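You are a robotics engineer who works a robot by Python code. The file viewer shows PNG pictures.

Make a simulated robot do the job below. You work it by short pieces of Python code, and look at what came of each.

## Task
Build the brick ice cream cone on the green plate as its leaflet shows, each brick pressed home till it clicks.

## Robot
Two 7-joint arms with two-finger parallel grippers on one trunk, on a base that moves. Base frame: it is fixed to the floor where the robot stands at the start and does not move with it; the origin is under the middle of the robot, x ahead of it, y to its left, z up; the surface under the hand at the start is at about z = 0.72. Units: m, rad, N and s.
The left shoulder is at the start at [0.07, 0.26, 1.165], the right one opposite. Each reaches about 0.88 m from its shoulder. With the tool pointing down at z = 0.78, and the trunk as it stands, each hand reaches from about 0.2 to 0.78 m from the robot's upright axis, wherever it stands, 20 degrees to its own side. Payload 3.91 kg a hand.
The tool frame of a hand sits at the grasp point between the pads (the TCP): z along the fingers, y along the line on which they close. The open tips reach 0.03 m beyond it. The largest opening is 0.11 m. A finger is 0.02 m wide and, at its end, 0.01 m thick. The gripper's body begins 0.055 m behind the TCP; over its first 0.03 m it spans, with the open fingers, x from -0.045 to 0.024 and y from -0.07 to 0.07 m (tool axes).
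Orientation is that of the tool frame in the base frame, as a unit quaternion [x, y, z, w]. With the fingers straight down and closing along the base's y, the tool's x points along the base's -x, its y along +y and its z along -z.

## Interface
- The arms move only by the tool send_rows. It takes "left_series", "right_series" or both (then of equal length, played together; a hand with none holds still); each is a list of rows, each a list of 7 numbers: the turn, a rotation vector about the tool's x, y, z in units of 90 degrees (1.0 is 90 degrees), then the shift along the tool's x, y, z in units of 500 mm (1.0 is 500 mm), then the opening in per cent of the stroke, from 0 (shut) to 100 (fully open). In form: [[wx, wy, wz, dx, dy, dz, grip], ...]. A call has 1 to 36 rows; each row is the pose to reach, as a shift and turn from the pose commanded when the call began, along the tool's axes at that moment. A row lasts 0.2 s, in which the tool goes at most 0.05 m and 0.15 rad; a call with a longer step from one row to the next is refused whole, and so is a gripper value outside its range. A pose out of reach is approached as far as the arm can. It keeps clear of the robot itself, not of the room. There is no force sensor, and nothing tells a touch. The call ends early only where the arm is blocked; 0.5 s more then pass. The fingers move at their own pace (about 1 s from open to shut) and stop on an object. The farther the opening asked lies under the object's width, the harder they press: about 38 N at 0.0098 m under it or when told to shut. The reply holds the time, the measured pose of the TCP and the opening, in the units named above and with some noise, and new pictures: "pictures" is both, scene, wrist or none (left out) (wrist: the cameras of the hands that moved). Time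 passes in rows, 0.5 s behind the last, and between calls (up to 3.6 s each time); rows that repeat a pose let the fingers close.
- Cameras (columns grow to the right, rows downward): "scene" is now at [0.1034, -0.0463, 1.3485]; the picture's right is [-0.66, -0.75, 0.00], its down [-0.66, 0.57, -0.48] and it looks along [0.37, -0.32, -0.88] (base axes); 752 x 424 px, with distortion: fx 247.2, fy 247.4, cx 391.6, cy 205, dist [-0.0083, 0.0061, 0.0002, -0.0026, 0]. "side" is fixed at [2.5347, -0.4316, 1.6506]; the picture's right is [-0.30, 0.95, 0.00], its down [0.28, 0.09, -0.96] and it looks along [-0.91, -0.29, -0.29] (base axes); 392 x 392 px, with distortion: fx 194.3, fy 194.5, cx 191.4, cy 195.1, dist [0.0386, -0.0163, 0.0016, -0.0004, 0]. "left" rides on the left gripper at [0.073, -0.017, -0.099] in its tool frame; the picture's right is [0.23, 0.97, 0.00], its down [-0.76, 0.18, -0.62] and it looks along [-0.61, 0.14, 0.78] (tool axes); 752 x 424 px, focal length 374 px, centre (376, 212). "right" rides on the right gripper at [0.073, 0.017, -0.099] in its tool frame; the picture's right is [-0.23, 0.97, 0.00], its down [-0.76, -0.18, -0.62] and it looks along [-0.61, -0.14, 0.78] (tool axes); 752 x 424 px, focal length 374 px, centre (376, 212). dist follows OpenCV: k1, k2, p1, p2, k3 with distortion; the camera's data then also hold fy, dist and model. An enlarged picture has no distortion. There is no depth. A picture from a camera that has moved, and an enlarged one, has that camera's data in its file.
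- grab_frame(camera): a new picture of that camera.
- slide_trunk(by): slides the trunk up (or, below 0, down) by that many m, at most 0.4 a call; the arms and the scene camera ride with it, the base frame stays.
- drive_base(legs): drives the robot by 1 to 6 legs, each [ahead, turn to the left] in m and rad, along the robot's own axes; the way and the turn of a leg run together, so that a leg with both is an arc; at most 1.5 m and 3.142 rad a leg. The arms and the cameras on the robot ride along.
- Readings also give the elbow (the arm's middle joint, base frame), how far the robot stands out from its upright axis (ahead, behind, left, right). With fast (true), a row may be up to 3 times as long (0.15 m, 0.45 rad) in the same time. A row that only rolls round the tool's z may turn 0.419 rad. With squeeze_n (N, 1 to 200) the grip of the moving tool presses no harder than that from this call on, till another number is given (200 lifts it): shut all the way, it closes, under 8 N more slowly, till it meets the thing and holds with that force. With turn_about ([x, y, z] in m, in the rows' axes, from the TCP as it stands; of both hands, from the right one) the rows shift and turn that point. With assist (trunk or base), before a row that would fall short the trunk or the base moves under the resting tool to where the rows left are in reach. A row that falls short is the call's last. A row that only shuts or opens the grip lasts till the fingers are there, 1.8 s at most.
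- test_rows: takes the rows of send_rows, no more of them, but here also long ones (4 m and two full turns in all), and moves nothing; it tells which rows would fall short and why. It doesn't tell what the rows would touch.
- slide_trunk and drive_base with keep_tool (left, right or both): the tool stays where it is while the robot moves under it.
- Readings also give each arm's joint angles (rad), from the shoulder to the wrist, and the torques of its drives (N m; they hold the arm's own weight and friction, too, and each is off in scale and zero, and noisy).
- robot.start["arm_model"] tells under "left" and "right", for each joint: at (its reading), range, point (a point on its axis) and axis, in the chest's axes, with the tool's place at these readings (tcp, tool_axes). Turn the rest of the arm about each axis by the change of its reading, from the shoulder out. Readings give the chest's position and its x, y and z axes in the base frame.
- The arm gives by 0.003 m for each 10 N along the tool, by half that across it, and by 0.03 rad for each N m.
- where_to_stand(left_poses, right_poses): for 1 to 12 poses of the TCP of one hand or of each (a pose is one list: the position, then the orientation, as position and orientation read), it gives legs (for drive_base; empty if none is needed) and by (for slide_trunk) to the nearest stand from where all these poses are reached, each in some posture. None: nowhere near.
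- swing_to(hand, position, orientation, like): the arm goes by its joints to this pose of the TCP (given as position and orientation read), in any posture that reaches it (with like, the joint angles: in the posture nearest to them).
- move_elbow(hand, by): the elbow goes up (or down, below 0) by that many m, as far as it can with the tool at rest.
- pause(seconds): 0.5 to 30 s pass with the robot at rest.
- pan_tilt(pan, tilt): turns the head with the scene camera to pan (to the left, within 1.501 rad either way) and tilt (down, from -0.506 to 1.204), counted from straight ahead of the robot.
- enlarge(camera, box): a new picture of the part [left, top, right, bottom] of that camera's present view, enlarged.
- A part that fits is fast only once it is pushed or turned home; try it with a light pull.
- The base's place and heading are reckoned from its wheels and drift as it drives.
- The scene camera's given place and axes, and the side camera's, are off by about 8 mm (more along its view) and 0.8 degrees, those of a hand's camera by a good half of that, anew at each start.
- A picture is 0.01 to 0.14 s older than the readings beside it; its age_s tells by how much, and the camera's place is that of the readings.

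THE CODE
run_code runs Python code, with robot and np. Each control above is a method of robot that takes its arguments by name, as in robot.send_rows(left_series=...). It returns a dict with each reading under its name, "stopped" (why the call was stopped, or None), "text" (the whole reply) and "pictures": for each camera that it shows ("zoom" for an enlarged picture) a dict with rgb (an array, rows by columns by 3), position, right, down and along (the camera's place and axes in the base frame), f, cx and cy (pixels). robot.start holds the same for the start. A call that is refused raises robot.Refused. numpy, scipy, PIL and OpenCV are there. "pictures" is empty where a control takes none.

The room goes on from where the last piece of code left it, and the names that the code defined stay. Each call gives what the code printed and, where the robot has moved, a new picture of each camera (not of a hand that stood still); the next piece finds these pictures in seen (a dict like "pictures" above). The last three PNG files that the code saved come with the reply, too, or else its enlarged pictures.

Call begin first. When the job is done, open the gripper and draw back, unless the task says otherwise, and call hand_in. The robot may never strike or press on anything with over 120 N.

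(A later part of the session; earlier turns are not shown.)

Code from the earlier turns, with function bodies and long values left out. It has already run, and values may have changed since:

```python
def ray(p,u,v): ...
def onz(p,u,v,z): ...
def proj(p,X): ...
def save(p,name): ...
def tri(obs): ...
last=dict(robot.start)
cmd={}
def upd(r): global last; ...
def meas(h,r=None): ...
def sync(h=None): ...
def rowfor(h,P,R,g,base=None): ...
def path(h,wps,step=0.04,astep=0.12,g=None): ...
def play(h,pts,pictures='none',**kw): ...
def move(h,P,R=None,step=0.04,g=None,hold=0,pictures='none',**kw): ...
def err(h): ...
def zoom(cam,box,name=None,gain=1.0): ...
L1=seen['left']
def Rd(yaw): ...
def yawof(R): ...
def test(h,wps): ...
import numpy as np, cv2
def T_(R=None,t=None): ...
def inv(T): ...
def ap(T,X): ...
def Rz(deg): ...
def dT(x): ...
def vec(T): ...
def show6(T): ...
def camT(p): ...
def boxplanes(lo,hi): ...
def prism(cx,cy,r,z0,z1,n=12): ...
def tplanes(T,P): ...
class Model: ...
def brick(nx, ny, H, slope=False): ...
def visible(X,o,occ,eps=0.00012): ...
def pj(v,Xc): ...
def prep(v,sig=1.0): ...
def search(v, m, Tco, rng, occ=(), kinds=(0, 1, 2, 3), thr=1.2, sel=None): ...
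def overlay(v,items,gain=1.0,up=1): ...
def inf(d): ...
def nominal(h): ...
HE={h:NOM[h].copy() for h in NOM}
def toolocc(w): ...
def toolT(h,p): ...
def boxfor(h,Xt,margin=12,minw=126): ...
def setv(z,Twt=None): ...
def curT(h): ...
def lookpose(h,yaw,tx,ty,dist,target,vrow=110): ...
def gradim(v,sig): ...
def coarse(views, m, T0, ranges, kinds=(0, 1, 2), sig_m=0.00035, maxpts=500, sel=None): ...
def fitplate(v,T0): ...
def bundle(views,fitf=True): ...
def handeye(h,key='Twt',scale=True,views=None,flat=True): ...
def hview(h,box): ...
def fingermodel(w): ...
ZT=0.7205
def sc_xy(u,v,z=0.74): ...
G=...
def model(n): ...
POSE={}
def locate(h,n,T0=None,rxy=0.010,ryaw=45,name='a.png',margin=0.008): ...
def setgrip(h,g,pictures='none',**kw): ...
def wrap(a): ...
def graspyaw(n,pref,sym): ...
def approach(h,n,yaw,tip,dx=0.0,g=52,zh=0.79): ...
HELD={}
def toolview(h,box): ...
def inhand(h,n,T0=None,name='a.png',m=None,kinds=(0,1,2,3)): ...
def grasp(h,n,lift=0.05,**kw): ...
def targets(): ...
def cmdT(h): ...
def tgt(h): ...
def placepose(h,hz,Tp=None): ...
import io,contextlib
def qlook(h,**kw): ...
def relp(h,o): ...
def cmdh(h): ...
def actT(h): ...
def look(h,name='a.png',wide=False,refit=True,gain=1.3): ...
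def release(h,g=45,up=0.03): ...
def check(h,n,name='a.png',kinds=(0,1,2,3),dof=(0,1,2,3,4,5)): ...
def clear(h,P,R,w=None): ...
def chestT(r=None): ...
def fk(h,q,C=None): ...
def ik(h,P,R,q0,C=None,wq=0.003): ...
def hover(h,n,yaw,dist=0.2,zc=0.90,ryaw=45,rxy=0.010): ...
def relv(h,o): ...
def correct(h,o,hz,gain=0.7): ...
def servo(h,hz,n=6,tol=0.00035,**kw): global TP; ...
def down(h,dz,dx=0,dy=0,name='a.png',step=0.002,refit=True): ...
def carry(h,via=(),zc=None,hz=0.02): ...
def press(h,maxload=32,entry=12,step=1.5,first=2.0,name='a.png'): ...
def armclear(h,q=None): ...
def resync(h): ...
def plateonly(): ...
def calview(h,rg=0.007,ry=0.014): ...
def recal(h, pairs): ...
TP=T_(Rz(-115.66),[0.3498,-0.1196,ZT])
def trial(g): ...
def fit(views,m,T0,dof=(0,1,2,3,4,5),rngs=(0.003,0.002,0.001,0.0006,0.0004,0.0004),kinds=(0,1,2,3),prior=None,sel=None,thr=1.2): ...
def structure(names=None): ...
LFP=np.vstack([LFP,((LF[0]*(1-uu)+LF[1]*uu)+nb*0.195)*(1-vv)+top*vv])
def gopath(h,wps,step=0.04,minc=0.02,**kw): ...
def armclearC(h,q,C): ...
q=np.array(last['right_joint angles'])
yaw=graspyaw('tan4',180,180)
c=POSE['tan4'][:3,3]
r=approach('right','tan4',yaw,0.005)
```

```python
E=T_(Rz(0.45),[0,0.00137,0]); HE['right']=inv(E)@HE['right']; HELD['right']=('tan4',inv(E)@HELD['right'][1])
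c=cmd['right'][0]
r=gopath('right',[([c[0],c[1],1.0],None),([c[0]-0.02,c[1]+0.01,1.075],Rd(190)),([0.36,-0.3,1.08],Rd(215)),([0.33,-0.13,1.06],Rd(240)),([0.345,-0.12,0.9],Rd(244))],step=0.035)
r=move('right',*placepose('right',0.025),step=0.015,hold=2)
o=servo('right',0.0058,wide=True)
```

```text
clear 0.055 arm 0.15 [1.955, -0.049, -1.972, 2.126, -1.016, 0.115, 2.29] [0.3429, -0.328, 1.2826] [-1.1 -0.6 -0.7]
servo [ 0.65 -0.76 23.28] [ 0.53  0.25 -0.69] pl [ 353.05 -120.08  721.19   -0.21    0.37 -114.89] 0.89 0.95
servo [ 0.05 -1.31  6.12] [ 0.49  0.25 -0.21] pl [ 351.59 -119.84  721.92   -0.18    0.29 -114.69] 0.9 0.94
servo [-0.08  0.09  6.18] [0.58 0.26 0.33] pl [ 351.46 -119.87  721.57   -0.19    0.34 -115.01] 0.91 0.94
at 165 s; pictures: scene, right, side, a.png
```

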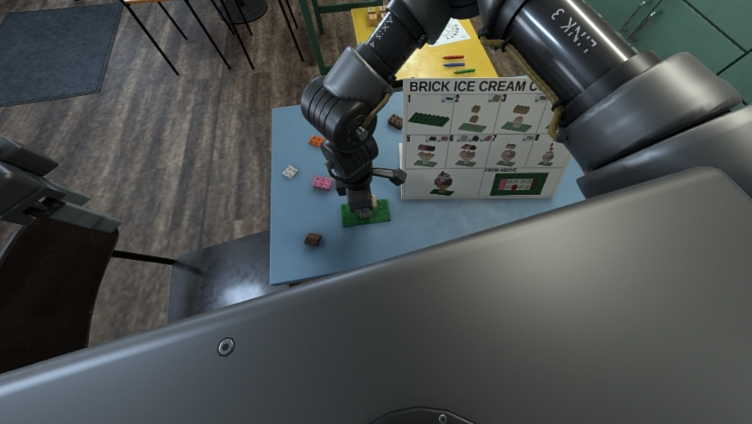

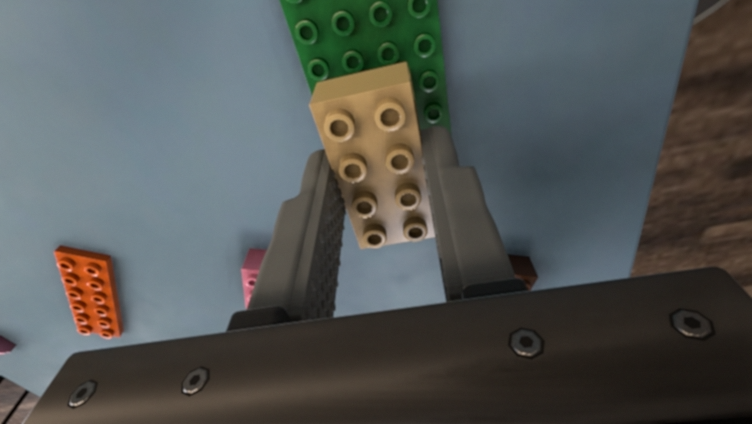

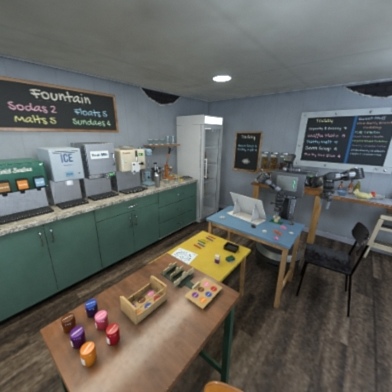

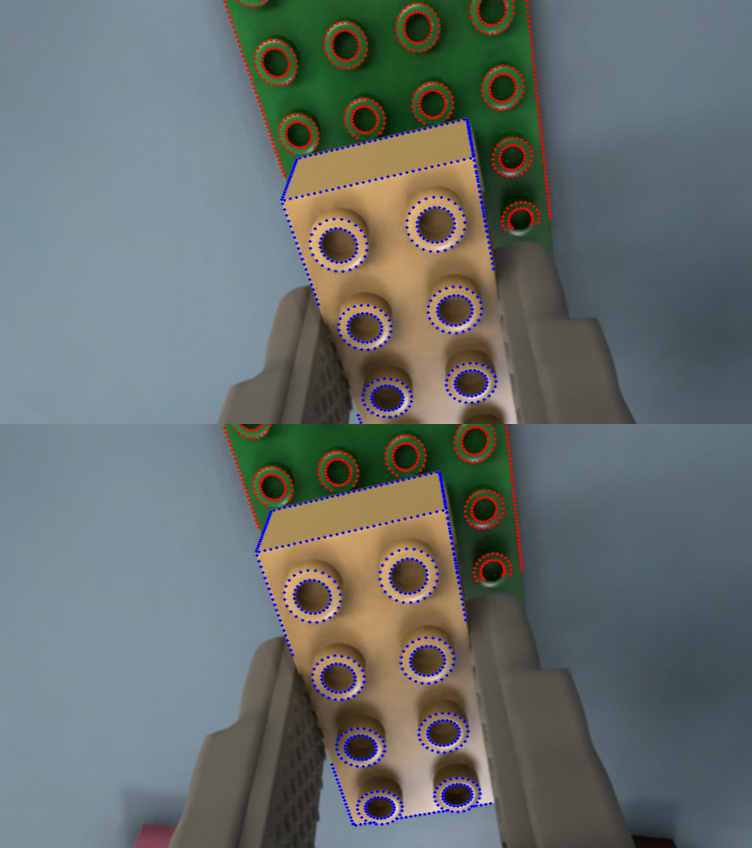

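```python
o=press('right',maxload=28,entry=10)
z=zoom('scene',[310,160,435,230],'b.png',1.3)
```

```text
h 4.2 rel [-0.21  1.84  3.94] [0.06 0.21 0.39] slip [ 0.    0.   -0.01] err [ 1.9 -0.9 -0.2] pl [ 352.1  -120.3     0.19   -0.16 -115.06] 0.88 0.94
h 2.7 rel [-0.06  1.72  3.98] [0.01 0.22 0.37] slip [ 0.01 -0.   -0.02] err [ 1.9 -0.9  1.2] pl [ 352.31 -120.25    0.2    -0.21 -115.04] 0.89 0.94
h 1.2 rel [0.   1.69 3.92] [0.07 0.22 0.41] slip [ 0.01  0.   -0.02] err [ 1.8 -0.7  2.7] pl [ 352.22 -119.99    0.15   -0.16 -115.09] 0.89 0.93
h -0.3 rel [0.02 1.65 3.95] [-0.03  0.23  0.43] slip [ 0.02  0.01 -0.03] err [ 1.9 -0.8  4.1] pl [ 352.43 -120.14    0.21   -0.28 -115.1 ] 0.88 0.94
not entering, load 14
at 168 s; pictures: scene, side, a.png, b.png
```

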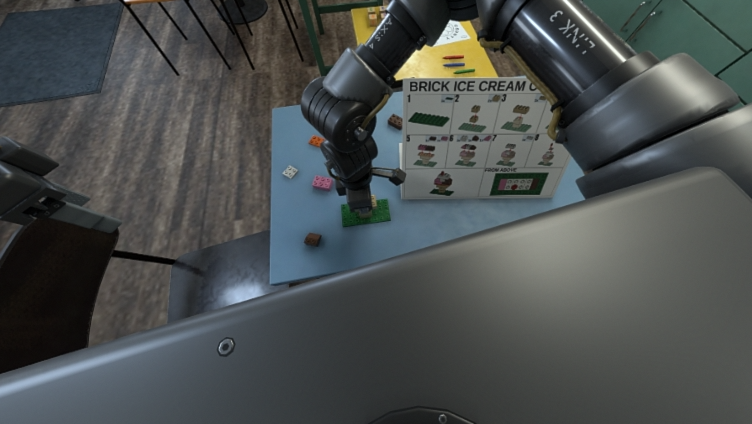

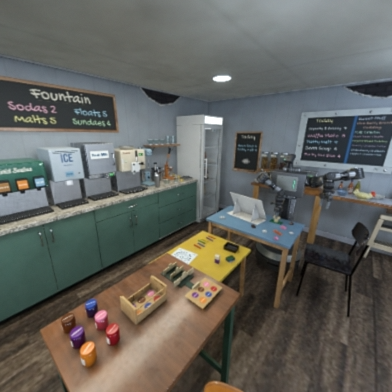

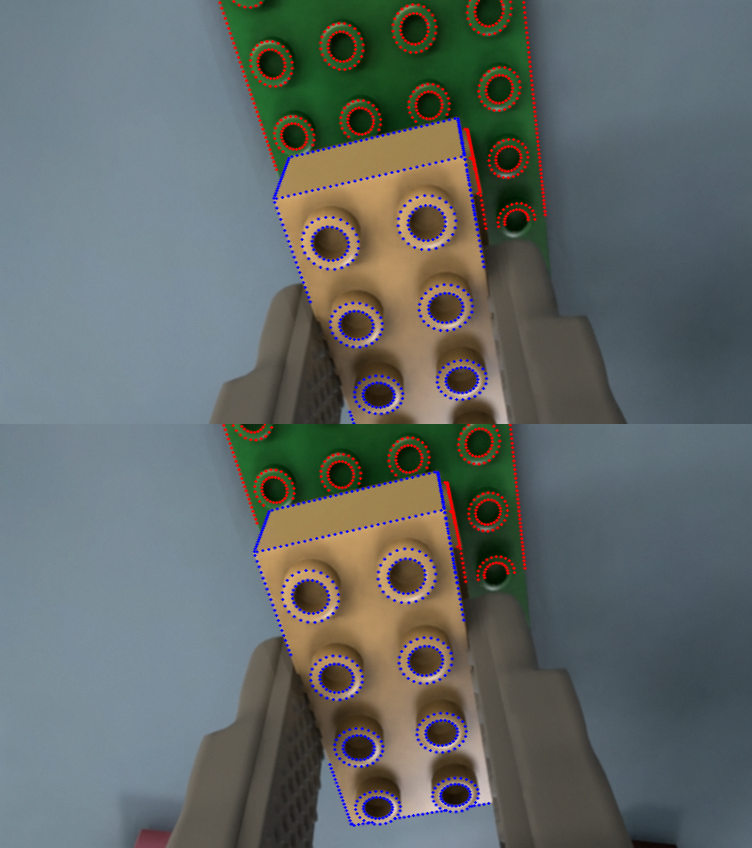

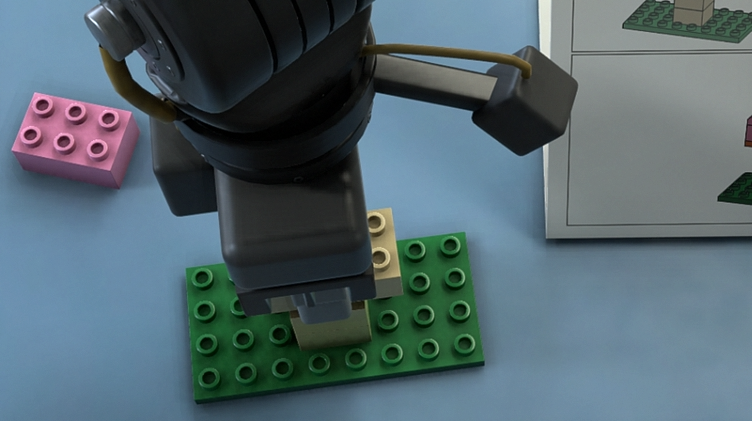

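```python
def turnfix(h,ey):
    Rc=Rz(-ey); pb=ap(cmdT(h),HELD[h][1][:3,3]); return pb+Rc@(cmd[h][0]-pb),Rc@cmd[h][1]
def insert(h,n=16,tol=0.45,aim=(0,0),entry=8,zin=3.4):
    o=down(h,0)
    for i in range(n):
        e=o['e'].copy(); e[:2]-=aim; ey=yawof(o['rel'][:3,:3]); gapz=e[2]-cmdh(h)
        if o['stop'] or o['frac']<0.5: print('halt'); return o,False
        if e[2]<zin: print('entered'); return o,True
        if np.abs(e[:2]).max()>tol or abs(ey)>0.7:
            if e[2]<4.25 and gapz>1.6: o=down(h,-(gapz-0.4)); continue
            if abs(ey)>0.35: move(h,*turnfix(h,ey*0.7))
            g=np.where(np.abs(e[:2])>tol*0.6,0.65,0)
            o=down(h,np.clip(e[2]-4.3,-0.3,1.0) if e[2]>4.25 else min(0,0.5-gapz),dx=-g[0]*e[0],dy=-g[1]*e[1])
        elif gapz/0.3>entry: print('aligned but not entering'); return o,False
        else: o=down(h,1.0)
    return o,False
o,ok=insert('right')
```

```text
h -0.3 rel [-0.01  1.67  3.93] [-0.05  0.2   0.42] slip [ 0.01  0.01 -0.02] err [ 1.9 -0.8  4.1] pl [ 352.43 -120.15    0.25   -0.28 -115.1 ] 0.88 0.94
h 3.5 rel [-0.34  1.85  3.88] [0.04 0.19 0.38] slip [ 0.01  0.01 -0.02] err [ 2.  -0.7  0.4] pl [ 352.14 -120.22    0.19   -0.17 -115.05] 0.88 0.94
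h 3.5 rel [ 0.01 -0.29  3.87] [ 0.52  0.23 -0.21] slip [ 0.01 -0.03 -0.04] err [0.1 0.8 0.1] pl [ 350.66 -119.66   -0.19    0.31 -114.75] 0.91 0.94
h 2.5 rel [-0.38 -0.47  3.11] [ 0.6   0.25 -0.23] slip [ 0.03 -0.01 -0.05] err [ 0.6 -1.  -0. ] pl [ 350.58 -120.1    -0.27    0.36 -114.73] 0.92 0.94
entered
at 171 s; pictures: scene, side, a.png
```

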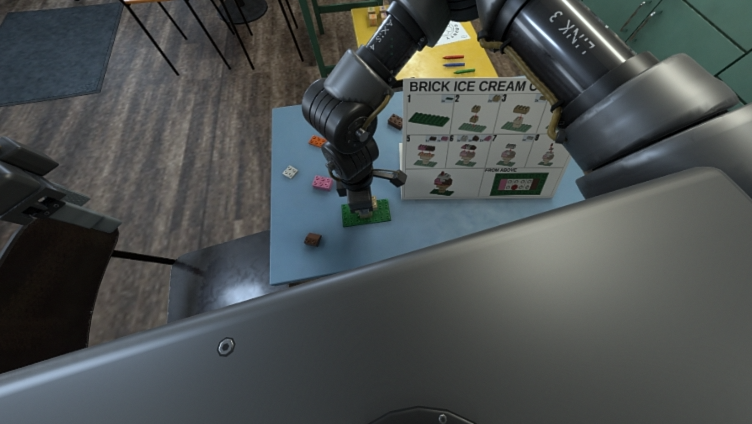

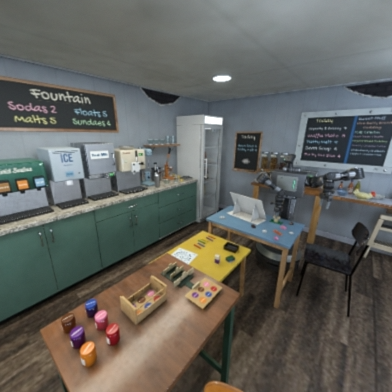

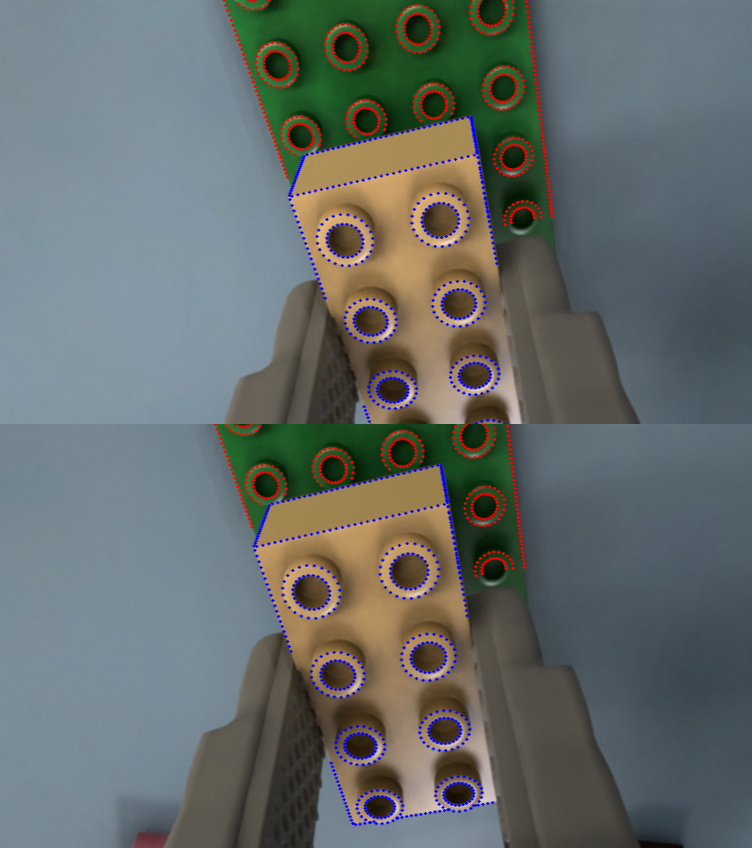

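```python
o=press('right',maxload=28,first=1.5)
```

```text
h 1.0 rel [-0.37 -0.42  3.09] [ 0.53  0.25 -0.24] slip [ 0.03 -0.01 -0.04] err [ 0.7 -0.9  1.5] pl [ 351.35 -121.     -0.22    0.3  -114.73] 0.92 0.94
h -0.5 rel [-0.36 -0.42  2.72] [ 0.59  0.27 -0.24] slip [ 0.01 -0.01 -0.04] err [ 0.7 -0.8  2.6] pl [ 351.32 -120.88   -0.27    0.35 -114.73] 0.92 0.93
h -2.0 rel [-0.38 -0.39  2.38] [ 0.56  0.22 -0.22] slip [ 0.02 -0.   -0.05] err [ 1.1 -0.   4.8] pl [ 351.71 -120.05   -0.21    0.36 -114.74] 0.91 0.94
h -3.5 rel [-0.4  -0.38  0.36] [ 0.61  0.22 -0.23] slip [ 0.   -0.02 -0.05] err [ 0.5 -0.4  3.2] pl [ 351.09 -120.45   -0.24    0.39 -114.74] 0.92 0.94
h -5.0 rel [-0.4  -0.33 -0.36] [ 0.59  0.23 -0.22] slip [ 0.01 -0.03 -0.04] err [-0.8 -1.3  4.1] pl [ 349.75 -121.35   -0.23    0.38 -114.75] 0.89 0.94
h -6.5 rel [-0.33 -0.35 -0.34] [ 0.63  0.2  -0.2 ] slip [ 0.01 -0.03 -0.04] err [-0.7 -1.1  5.6] pl [ 349.9  -121.06   -0.22    0.43 -114.77] 0.9 0.94
h -8.0 rel [-0.33 -0.35 -0.38] [ 0.62  0.19 -0.2 ] slip [ 0.02 -0.02 -0.05] err [-0.7 -1.1  7.1] pl [ 349.89 -121.07   -0.22    0.43 -114.76] 0.9 0.94
h -9.5 rel [-0.33 -0.35 -0.38] [ 0.64  0.2  -0.21] slip [ 0.02 -0.02 -0.04] err [-0.7 -1.1  8.5] pl [ 349.88 -121.07   -0.24    0.44 -114.76] 0.9 0.94
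load 30 z -0.38
at 177 s; pictures: scene, right, side, a.png
```

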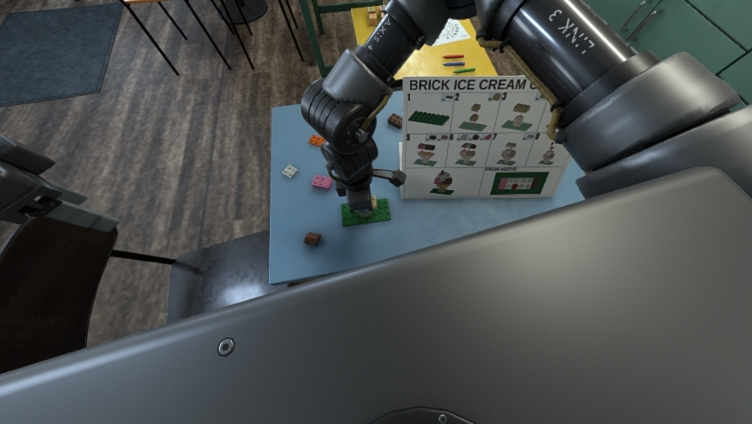

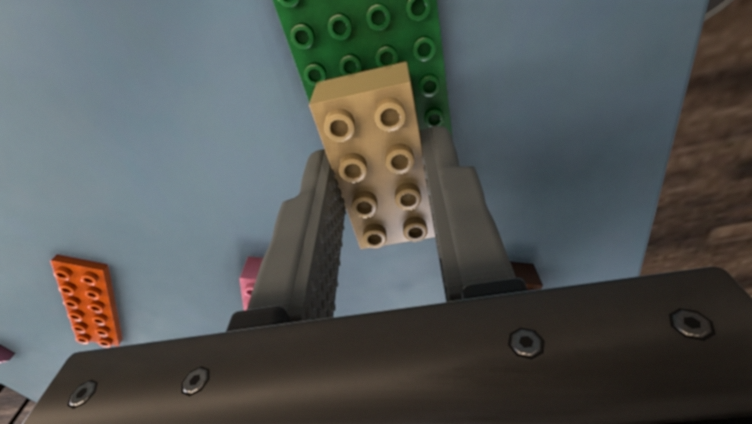

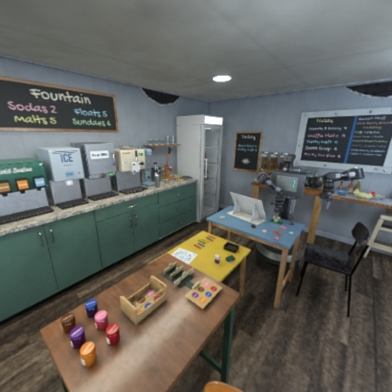

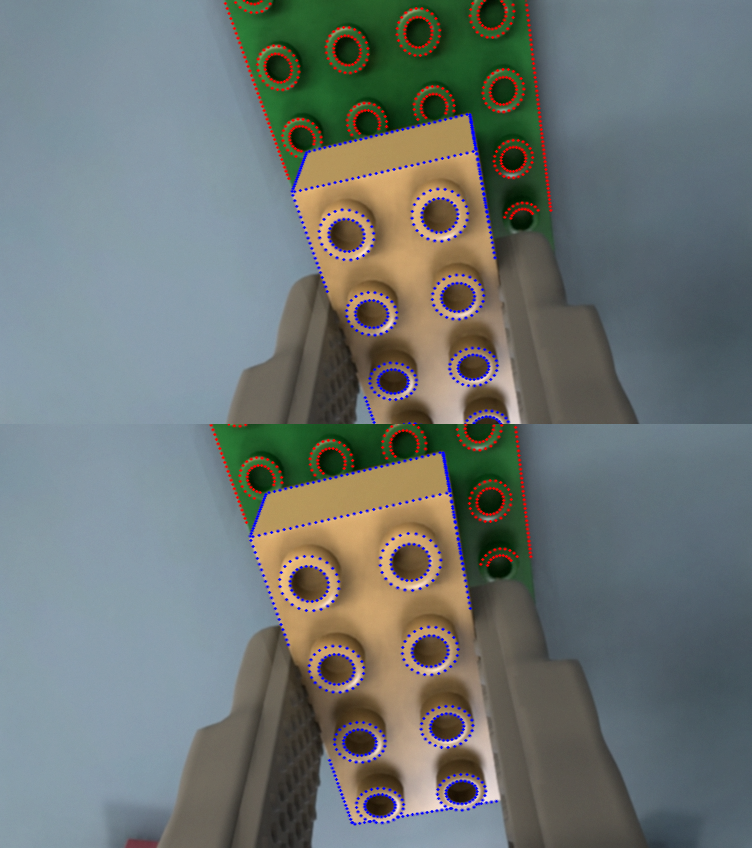

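```python
release('right',g=60,up=0.015)
o,vz,Tp=check('right','tan4',name='b.png')
RPARK=[([0.33,-0.125,0.95],Rd(240)),([0.29,-0.17,1.06],Rd(230)),([0.22,-0.45,1.08],Rd(215))]
r=gopath('right',RPARK)
pL=L1
a,b=onz(pL,197,88,0.728),onz(pL,272,131,0.728); ya=np.degrees(np.arctan2(*(b-a)[[1,0]])); print(a,b,ya)
POSE['orange']=T_(Rz(ya),np.r_[G['orange'],ZT])
sync('left'); print(cmd['left'][0],yawof(cmd['left'][1]),last['left_joint angles'])
print(test('left',[(np.array([0.6,-0.12,0.9]),Rd(ya)),(np.array([0.608,-0.135,0.752]),Rd(ya))]))
```

```text
tan4 free fit [-0.28 -0.11 -0.24 -0.14  0.03 -0.04] 0.96 | z only 0.13 0.87 | plate [ 351.56 -120.48  722.31    0.26   -0.24 -115.02] 0.74
clear 0.084 arm 0.189 [2.712, 0.976, -2.269, 2.423, -1.347, 0.606, 1.963] [0.0143, -0.5887, 1.3567] [-1.4 -0.9 -3. ]
[ 0.5803 -0.1531  0.728 ] [ 0.6534 -0.1006  0.728 ] 35.63089339637717
[0.4681 0.2541 1.0151] 115.73446252035683 [2.424, 1.021, -2.192, 2.354, -1.377, 0.387, 1.983]
every row is in reach
at 183 s; pictures: scene, right, side, b.png
```

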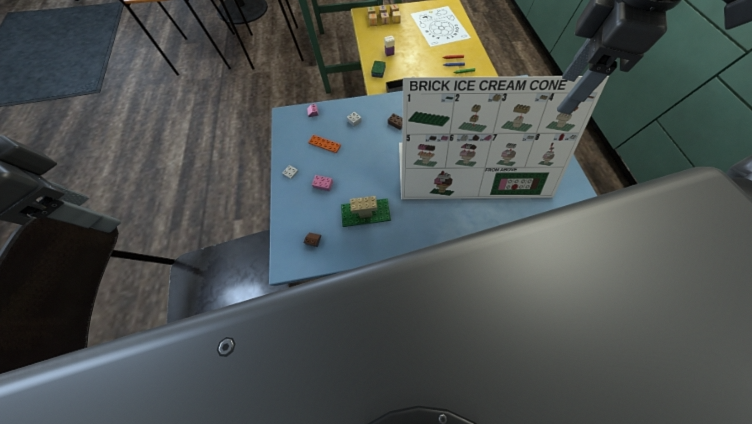

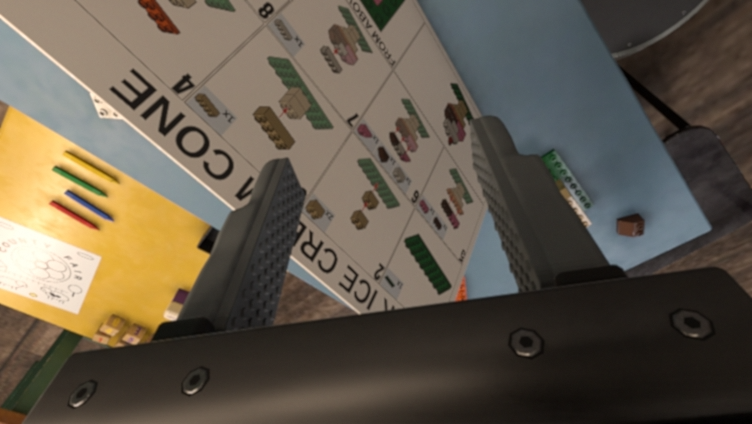

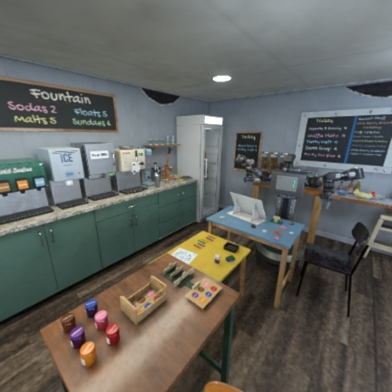

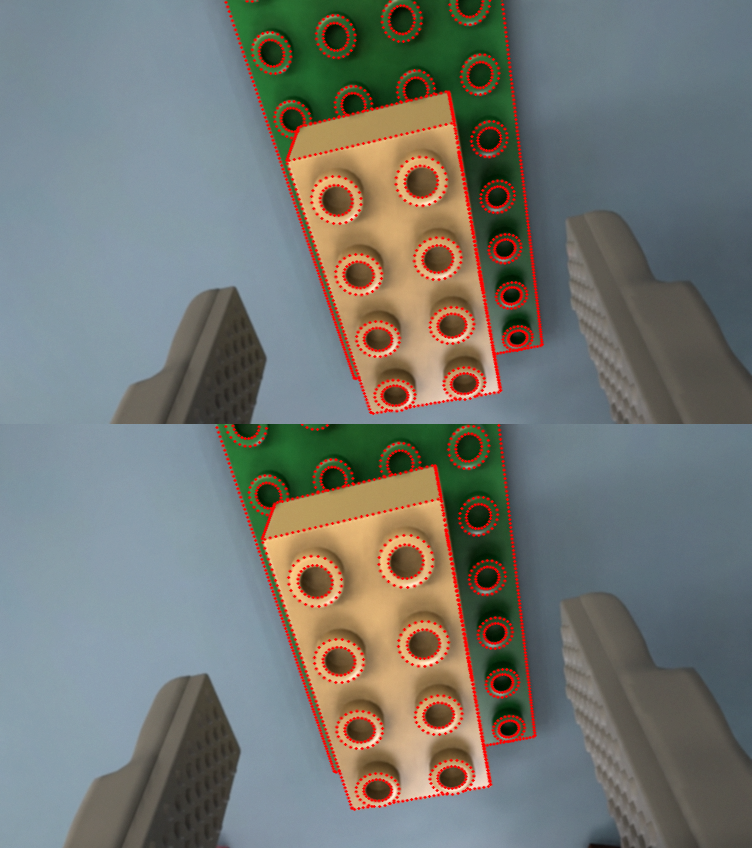

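```python
def gocal(h,wps,**kw):
    pairs=[]
    for w in wps:
        r=gopath(h,[w],**kw); pairs.append((cmdT(h),curT(h)))
        if r['stopped']: return r
    recal(h,pairs); return r
P,R=lookpose('left',ya,0,0,0.21,POSE['orange'][:3,3])
r=gocal('left',[([0.52,0.1,0.98],Rd(80)),([0.58,-0.05,0.93],Rd(55)),([P[0],P[1],0.88],R),(P,R)])
move('left',P,R,hold=1)
v,T=locate('left','orange',ryaw=12)
```

```text
clear 0.363 arm 0.365 [2.138, 0.579, -2.103, 2.073, -1.173, 0.316, 1.552] [0.47, 0.32, 1.3206] [-0.5 -2.1 -0.4]
clear 0.231 arm 0.234 [1.963, 0.168, -2.159, 1.543, -1.063, 0.4, 1.051] [0.4943, 0.1605, 1.2815] [-1.   0.7 -0.5]
clear 0.178 arm 0.172 [1.808, -0.103, -2.241, 1.068, -1.04, 0.527, 0.583] [0.4766, 0.0589, 1.2269] [-1.5 -0.7  1.1]
clear 0.177 arm 0.163 [1.644, -0.115, -2.215, 0.958, -1.047, 0.419, 0.511] [0.4782, 0.0495, 1.1648] [-2.3 -0.6  2.7]
recal [-1.48 -0.08 -0.86 -0.1   0.01  0.02]
orange [ 613.   -132.13  719.5     0.      0.     34.28] -> [ 613.26 -131.82  720.5 ] {'n': 672, 'rms': 0.053, 'frac': 0.88, 'sd': array([0.06, 0.03, 0.16, 0.  , 0.  , 0.04]), 'q': array([ 0.01,  0.02,  0.05, -0.02])} score 0.87
at 190 s; pictures: scene, left, side, a.png
```

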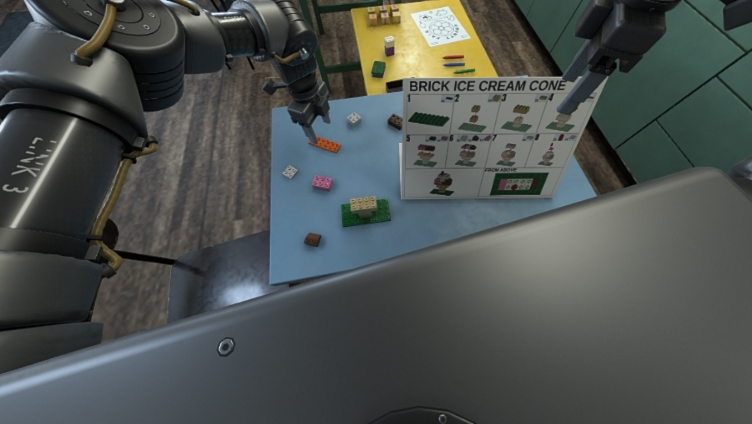

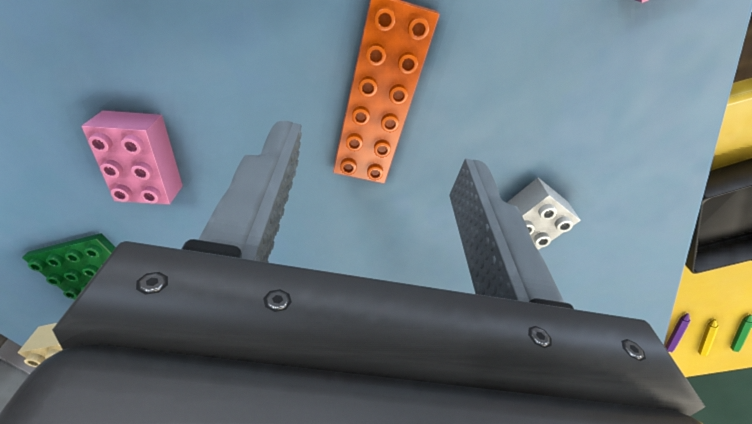

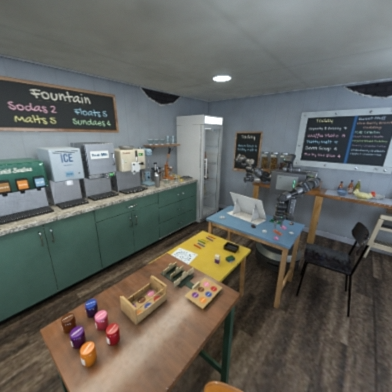

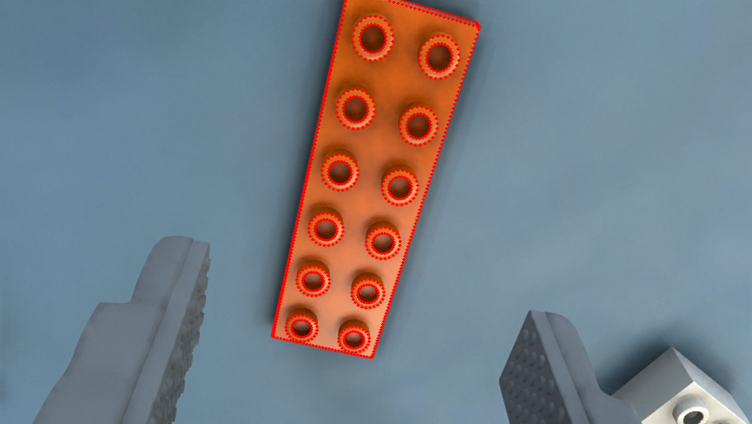

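```python
yaw=graspyaw('orange',35,180)
r=approach('left','orange',yaw,0.003,g=46)
def tipgap(h,n):
    with contextlib.redirect_stdout(io.StringIO()): v,T=locate(h,n,rxy=0.003,ryaw=3,name='b.png')
    return show6(inv(v['cmd'])@T)[:3]
for i in range(5):
    move('left',cmd['left'][0]-[0,0,0.001],hold=2); g=tipgap('left','orange'); print(round(cmd['left'][0][2]-ZT,4),g,err('left')[0])
    if g[2]-(cmd['left'][0][2]-ZT)*1000>2.2: break
```

```text
orange [ 611.96 -131.93  720.14    0.      0.     34.13] -> [ 612.08 -131.8   720.5 ] {'n': 694, 'rms': 0.053, 'frac': 0.91, 'sd': array([0.07, 0.03, 0.14, 0.  , 0.  , 0.04]), 'q': array([ 0.01,  0.02,  0.06, -0.02])} score 0.91
orange [ 611.65 -132.48  720.46    0.      0.     33.96] -> [ 611.66 -132.46  720.5 ] {'n': 685, 'rms': 0.055, 'frac': 0.94, 'sd': array([0.07, 0.03, 0.11, 0.  , 0.  , 0.04]), 'q': array([-0.02, -0.  ,  0.04,  0.01])} score 0.88
brick in tool [-0.74  0.32 33.04 -0.    0.    0.  ] err (array([ 2.423 , -0.4001, -0.1   ]), array([-0.1432,  0.076 ,  0.2054]))
0.032 [-0.68  0.14 33.01] [ 2.523  -0.5001  0.9   ]
0.031 [-0.25  0.74 31.66] [ 0.423   0.2999 -0.3   ]
0.03 [-0.11  0.52 30.33] [ 0.823  -1.1001  1.2   ]
0.029 [-0.02  0.32 29.7 ] [-0.877   0.3999  0.8   ]
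0.028 [-0.01  0.31 29.71] [-0.877   0.3999  1.8   ]
at 196 s; pictures: scene, left, side, a.png, b.png
```

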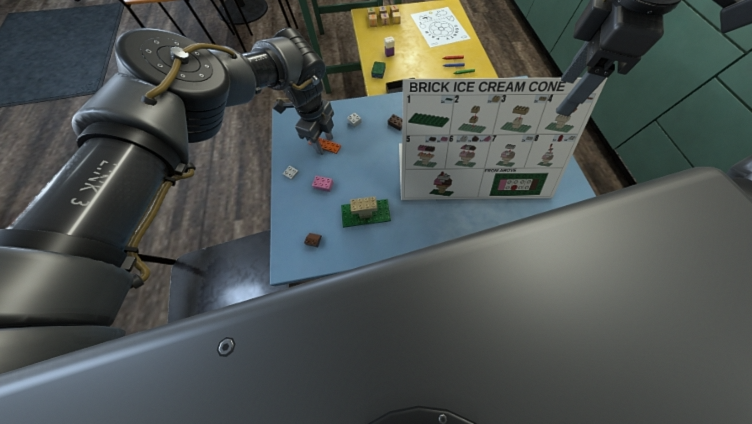

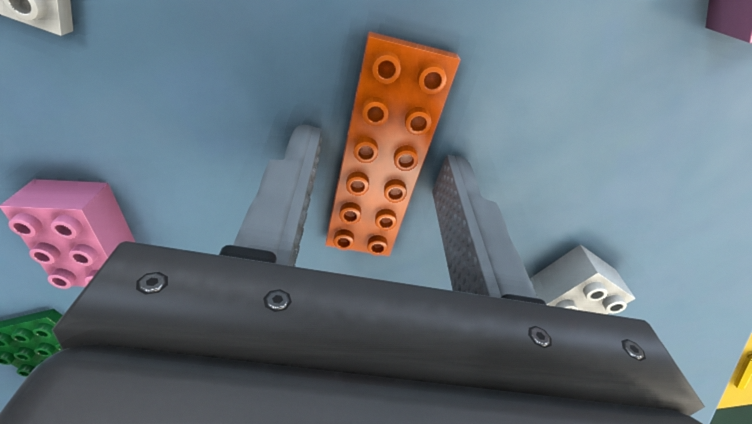

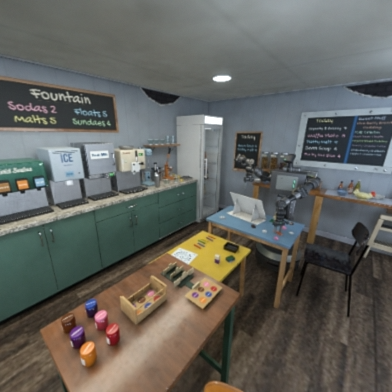

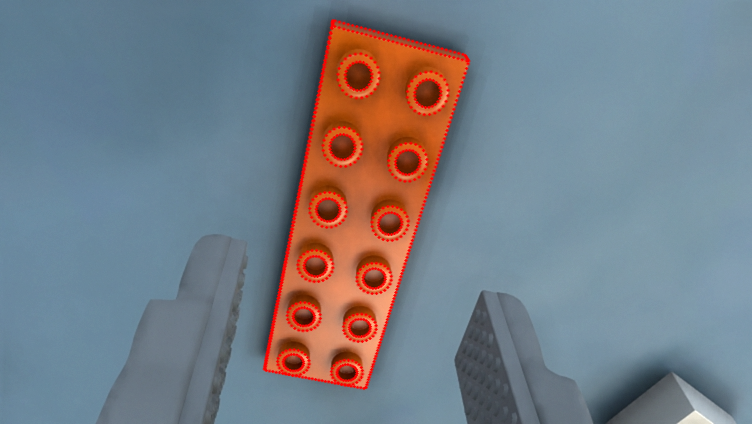

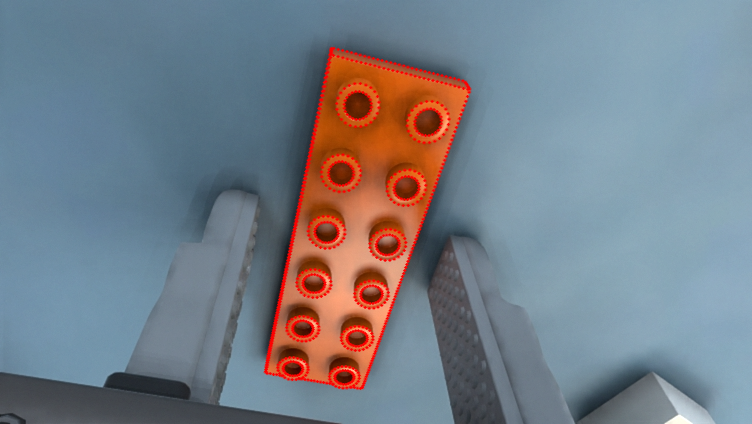

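```python
move('left',cmd['left'][0]+[0,0,0.0028],hold=2); print(tipgap('left','orange'))
v=grasp('left','orange')
```

```text
[ 0.1   0.25 31.54]
width 0.0307
in hand [-0.24  0.22 31.61  0.07 -0.1  -0.14] {'n': 654, 'rms': 0.049, 'frac': 0.92, 'sd': array([0.13, 0.05, 0.2 , 0.21, 0.14, 0.05]), 'q': array([ 0.  , -0.01,  0.02,  0.06])} w 0.0307
at 200 s; pictures: scene, left, side, b.png, a.png
```

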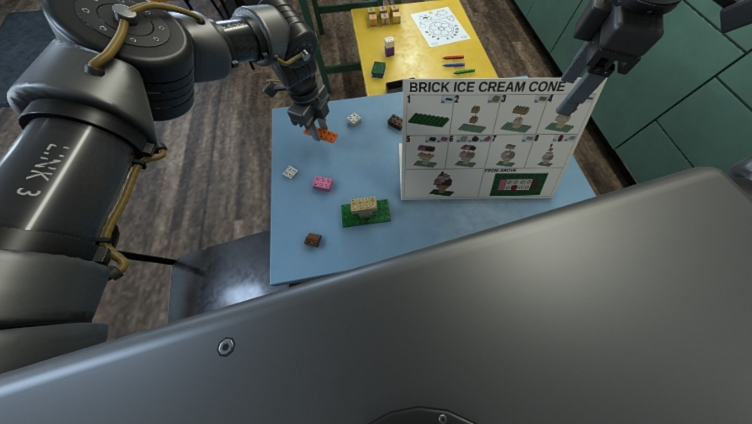

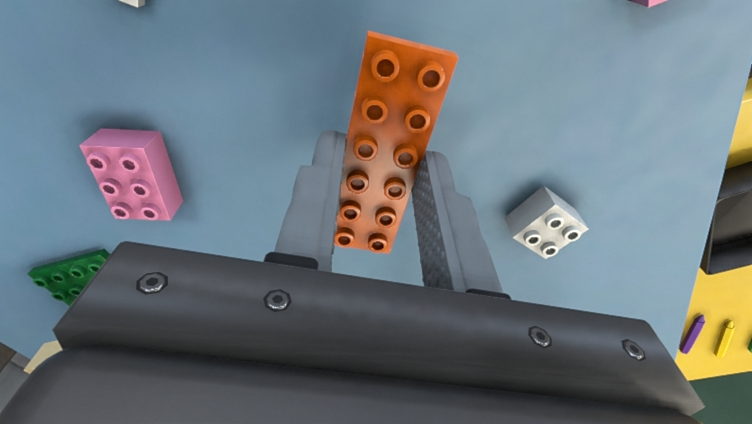

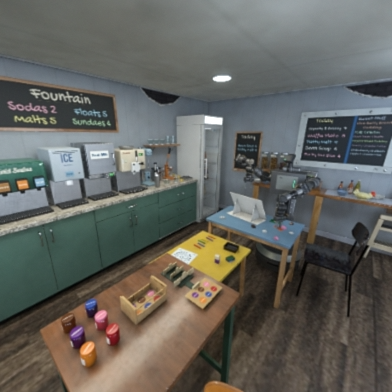

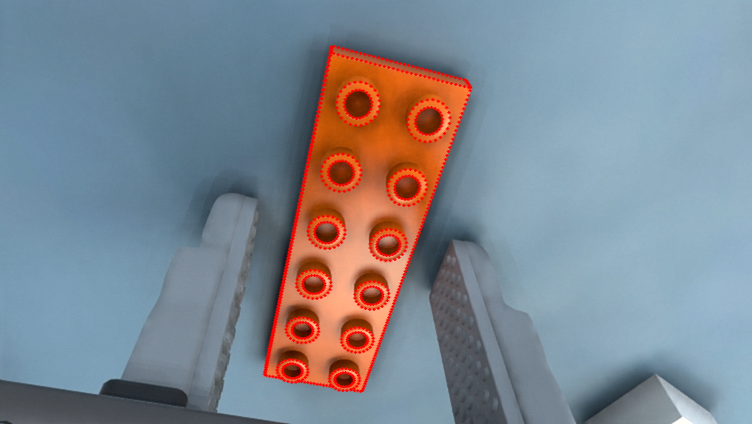

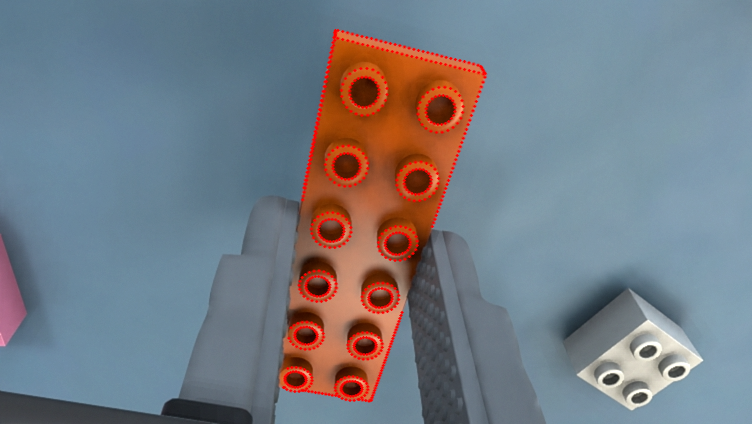

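```python
P,R=placepose('left',0.03)
c=cmd['left'][0]
r=gopath('left',[([c[0],c[1],0.86],None),(P+TP[:3,1]*0.035+[0,0,0.015],R),(P+TP[:3,1]*0.035,R)],step=0.03)
o=look('left',wide=True,name='b.png'); Tw=o['Twp']; TP=T_(Rz(yawof(Tw[:3,:3])),Tw[:3,3])
r=move('left',*placepose('left',0.02),step=0.01); r=move('left',*placepose('left',0.008),step=0.005,hold=2)
o=look('left')
z=zoom('scene',[300,165,425,235],'c.png',1.3)
```

```text
clear 0.076 arm 0.103 [1.719, -0.087, -1.922, 1.84, -1.183, 0.051, 1.765] [0.48, 0.062, 1.2004] [ 1.6 -1.4  0.3]
plate [ 351.77 -121.22  721.85    0.16   -0.01 -115.16] 1621 0.84 0.057
 brick-target (plate axes mm,deg) [-0.68 36.38 29.9  -0.02 -0.22  0.13] | in hand [-0.3   0.25 31.7 ] 0.96
plate [ 350.37 -121.41  720.8     0.21   -0.25 -115.17] 947 0.75 0.064
 brick-target (plate axes mm,deg) [ 1.02  2.45  9.09 -0.27 -0.15  0.02] | in hand [-0.29  0.26 31.7 ] 0.93
at 205 s; pictures: scene, left, side, b.png, a.png, c.png
```

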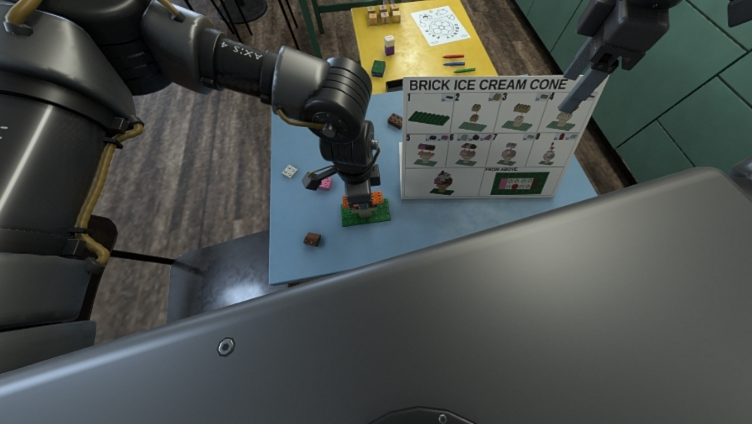

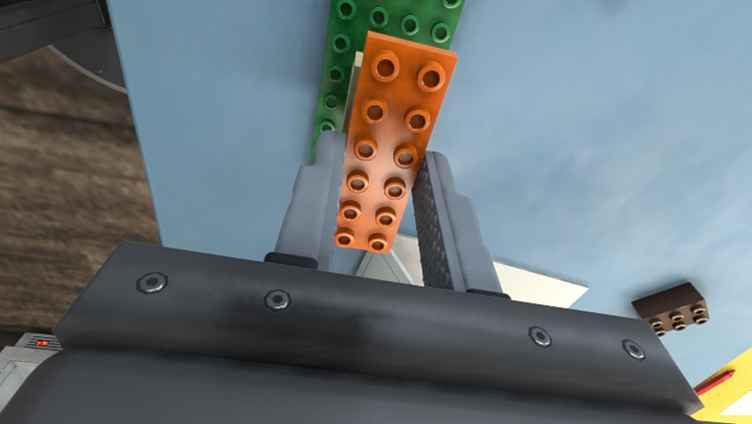

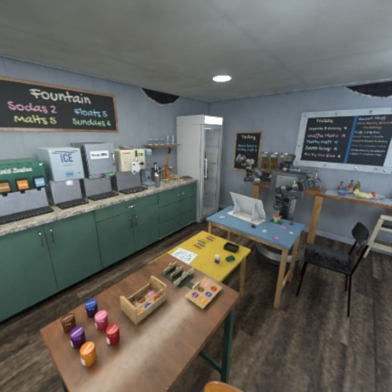

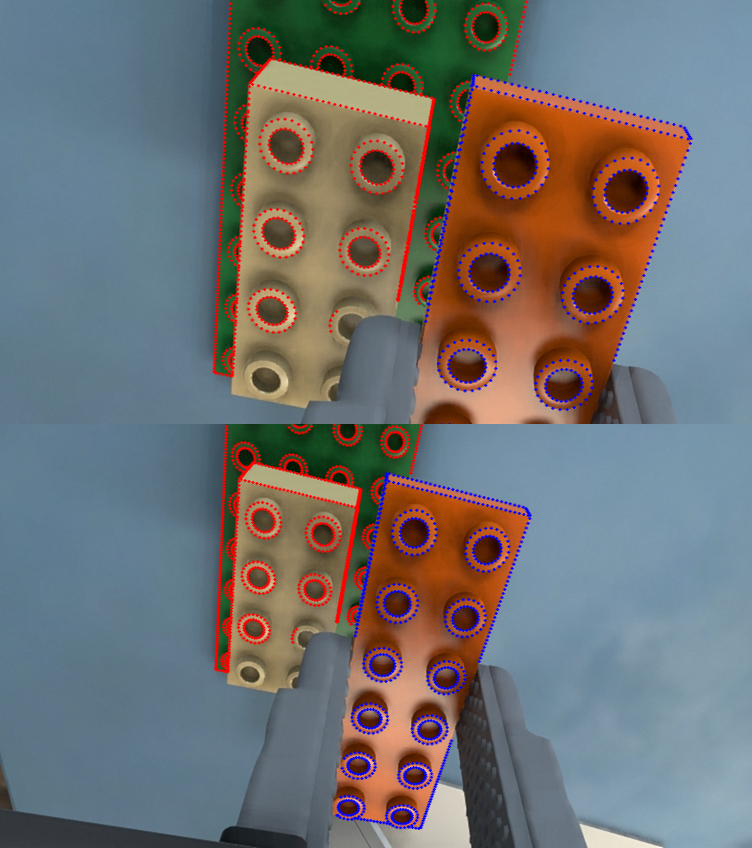

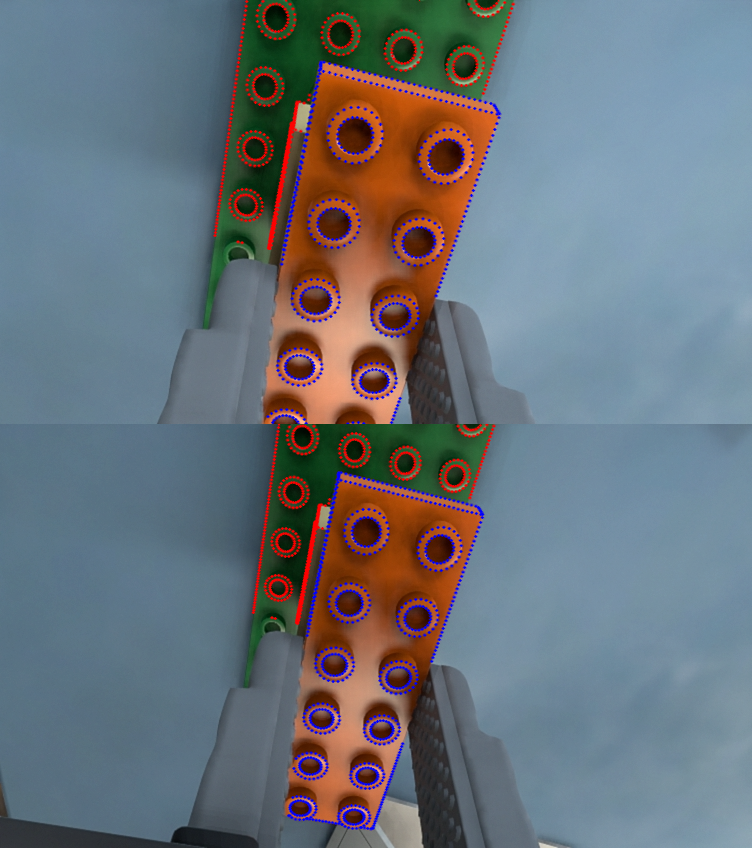

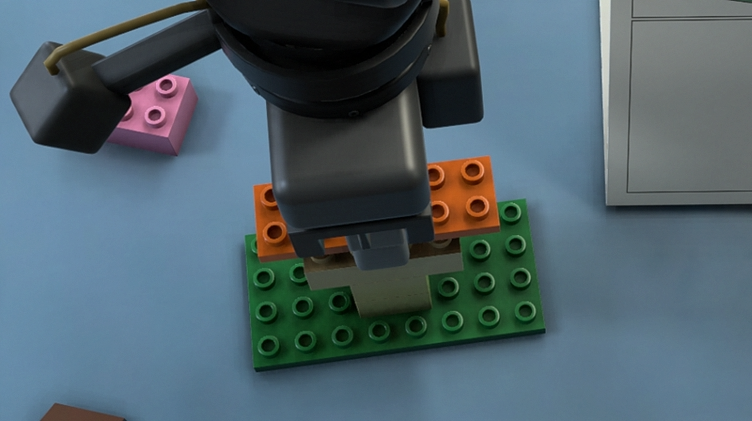

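```python
o=servo('left',0.0052,n=4,tol=0.0004)
o,ok=insert('left')
```

```text
servo [1.02 2.45 9.09] [-0.3  -0.16  0.02] pl [ 350.36 -121.41  720.8     0.21   -0.24 -115.17] 0.75 0.92
servo [0.13 0.54 5.5 ] [-0.35  0.03  0.06] pl [ 349.79 -119.55  720.47    0.1    -0.48 -115.21] 0.79 0.92
servo [-0.07 -1.08  5.6 ] [ 0.28 -0.03  0.08] pl [ 351.87 -120.1   718.96   -0.31    0.32 -115.23] 0.88 0.92
servo [ 0.09 -0.91  4.5 ] [ 0.23 -0.07  0.09] pl [ 350.7  -119.86  720.72   -0.26    0.3  -115.23] 0.87 0.92
servo [0.42 0.5  5.35] [-0.04 -0.07 -0.02] pl [ 351.4  -121.11  720.96   -0.03   -0.02 -115.13] 0.83 0.94
h 5.0 rel [0.5  0.84 5.06] [-0.24 -0.01  0.01] slip [-0.01 -0.04  0.03] err [ 1.  -1.8  0.3] pl [ 351.46 -121.1     0.04   -0.3  -115.16] 0.79 0.93
h 4.2 rel [-0.5   0.31  4.8 ] [-0.54 -0.    0.06] slip [-0.02 -0.02  0.02] err [ 0.6 -1.3  0.3] pl [ 350.38 -120.01    0.17   -0.52 -115.21] 0.77 0.89
h 3.8 rel [-0.58 -1.4   5.1 ] [ 0.41 -0.02  0.11] slip [-0.01 -0.01  0.  ] err [-0.4 -0.1  0.6] pl [ 350.65 -120.53   -0.36    0.39 -115.27] 0.87 0.93
h 3.0 rel [-0.19  0.32  3.71] [-0.21 -0.02  0.01] slip [-0.02 -0.05  0.02] err [-0.  -0.6  1. ] pl [ 350.63 -120.54    0.03   -0.27 -115.16] 0.81 0.9
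h 2.0 rel [-0.59  0.63  3.21] [-0.2  -0.05  0.06] slip [-0.  0. -0.] err [ 0.4 -0.2  1.6] pl [ 350.29 -120.73    0.14   -0.3  -115.21] 0.8 0.96
entered
at 211 s; pictures: scene, left, side, a.png
```

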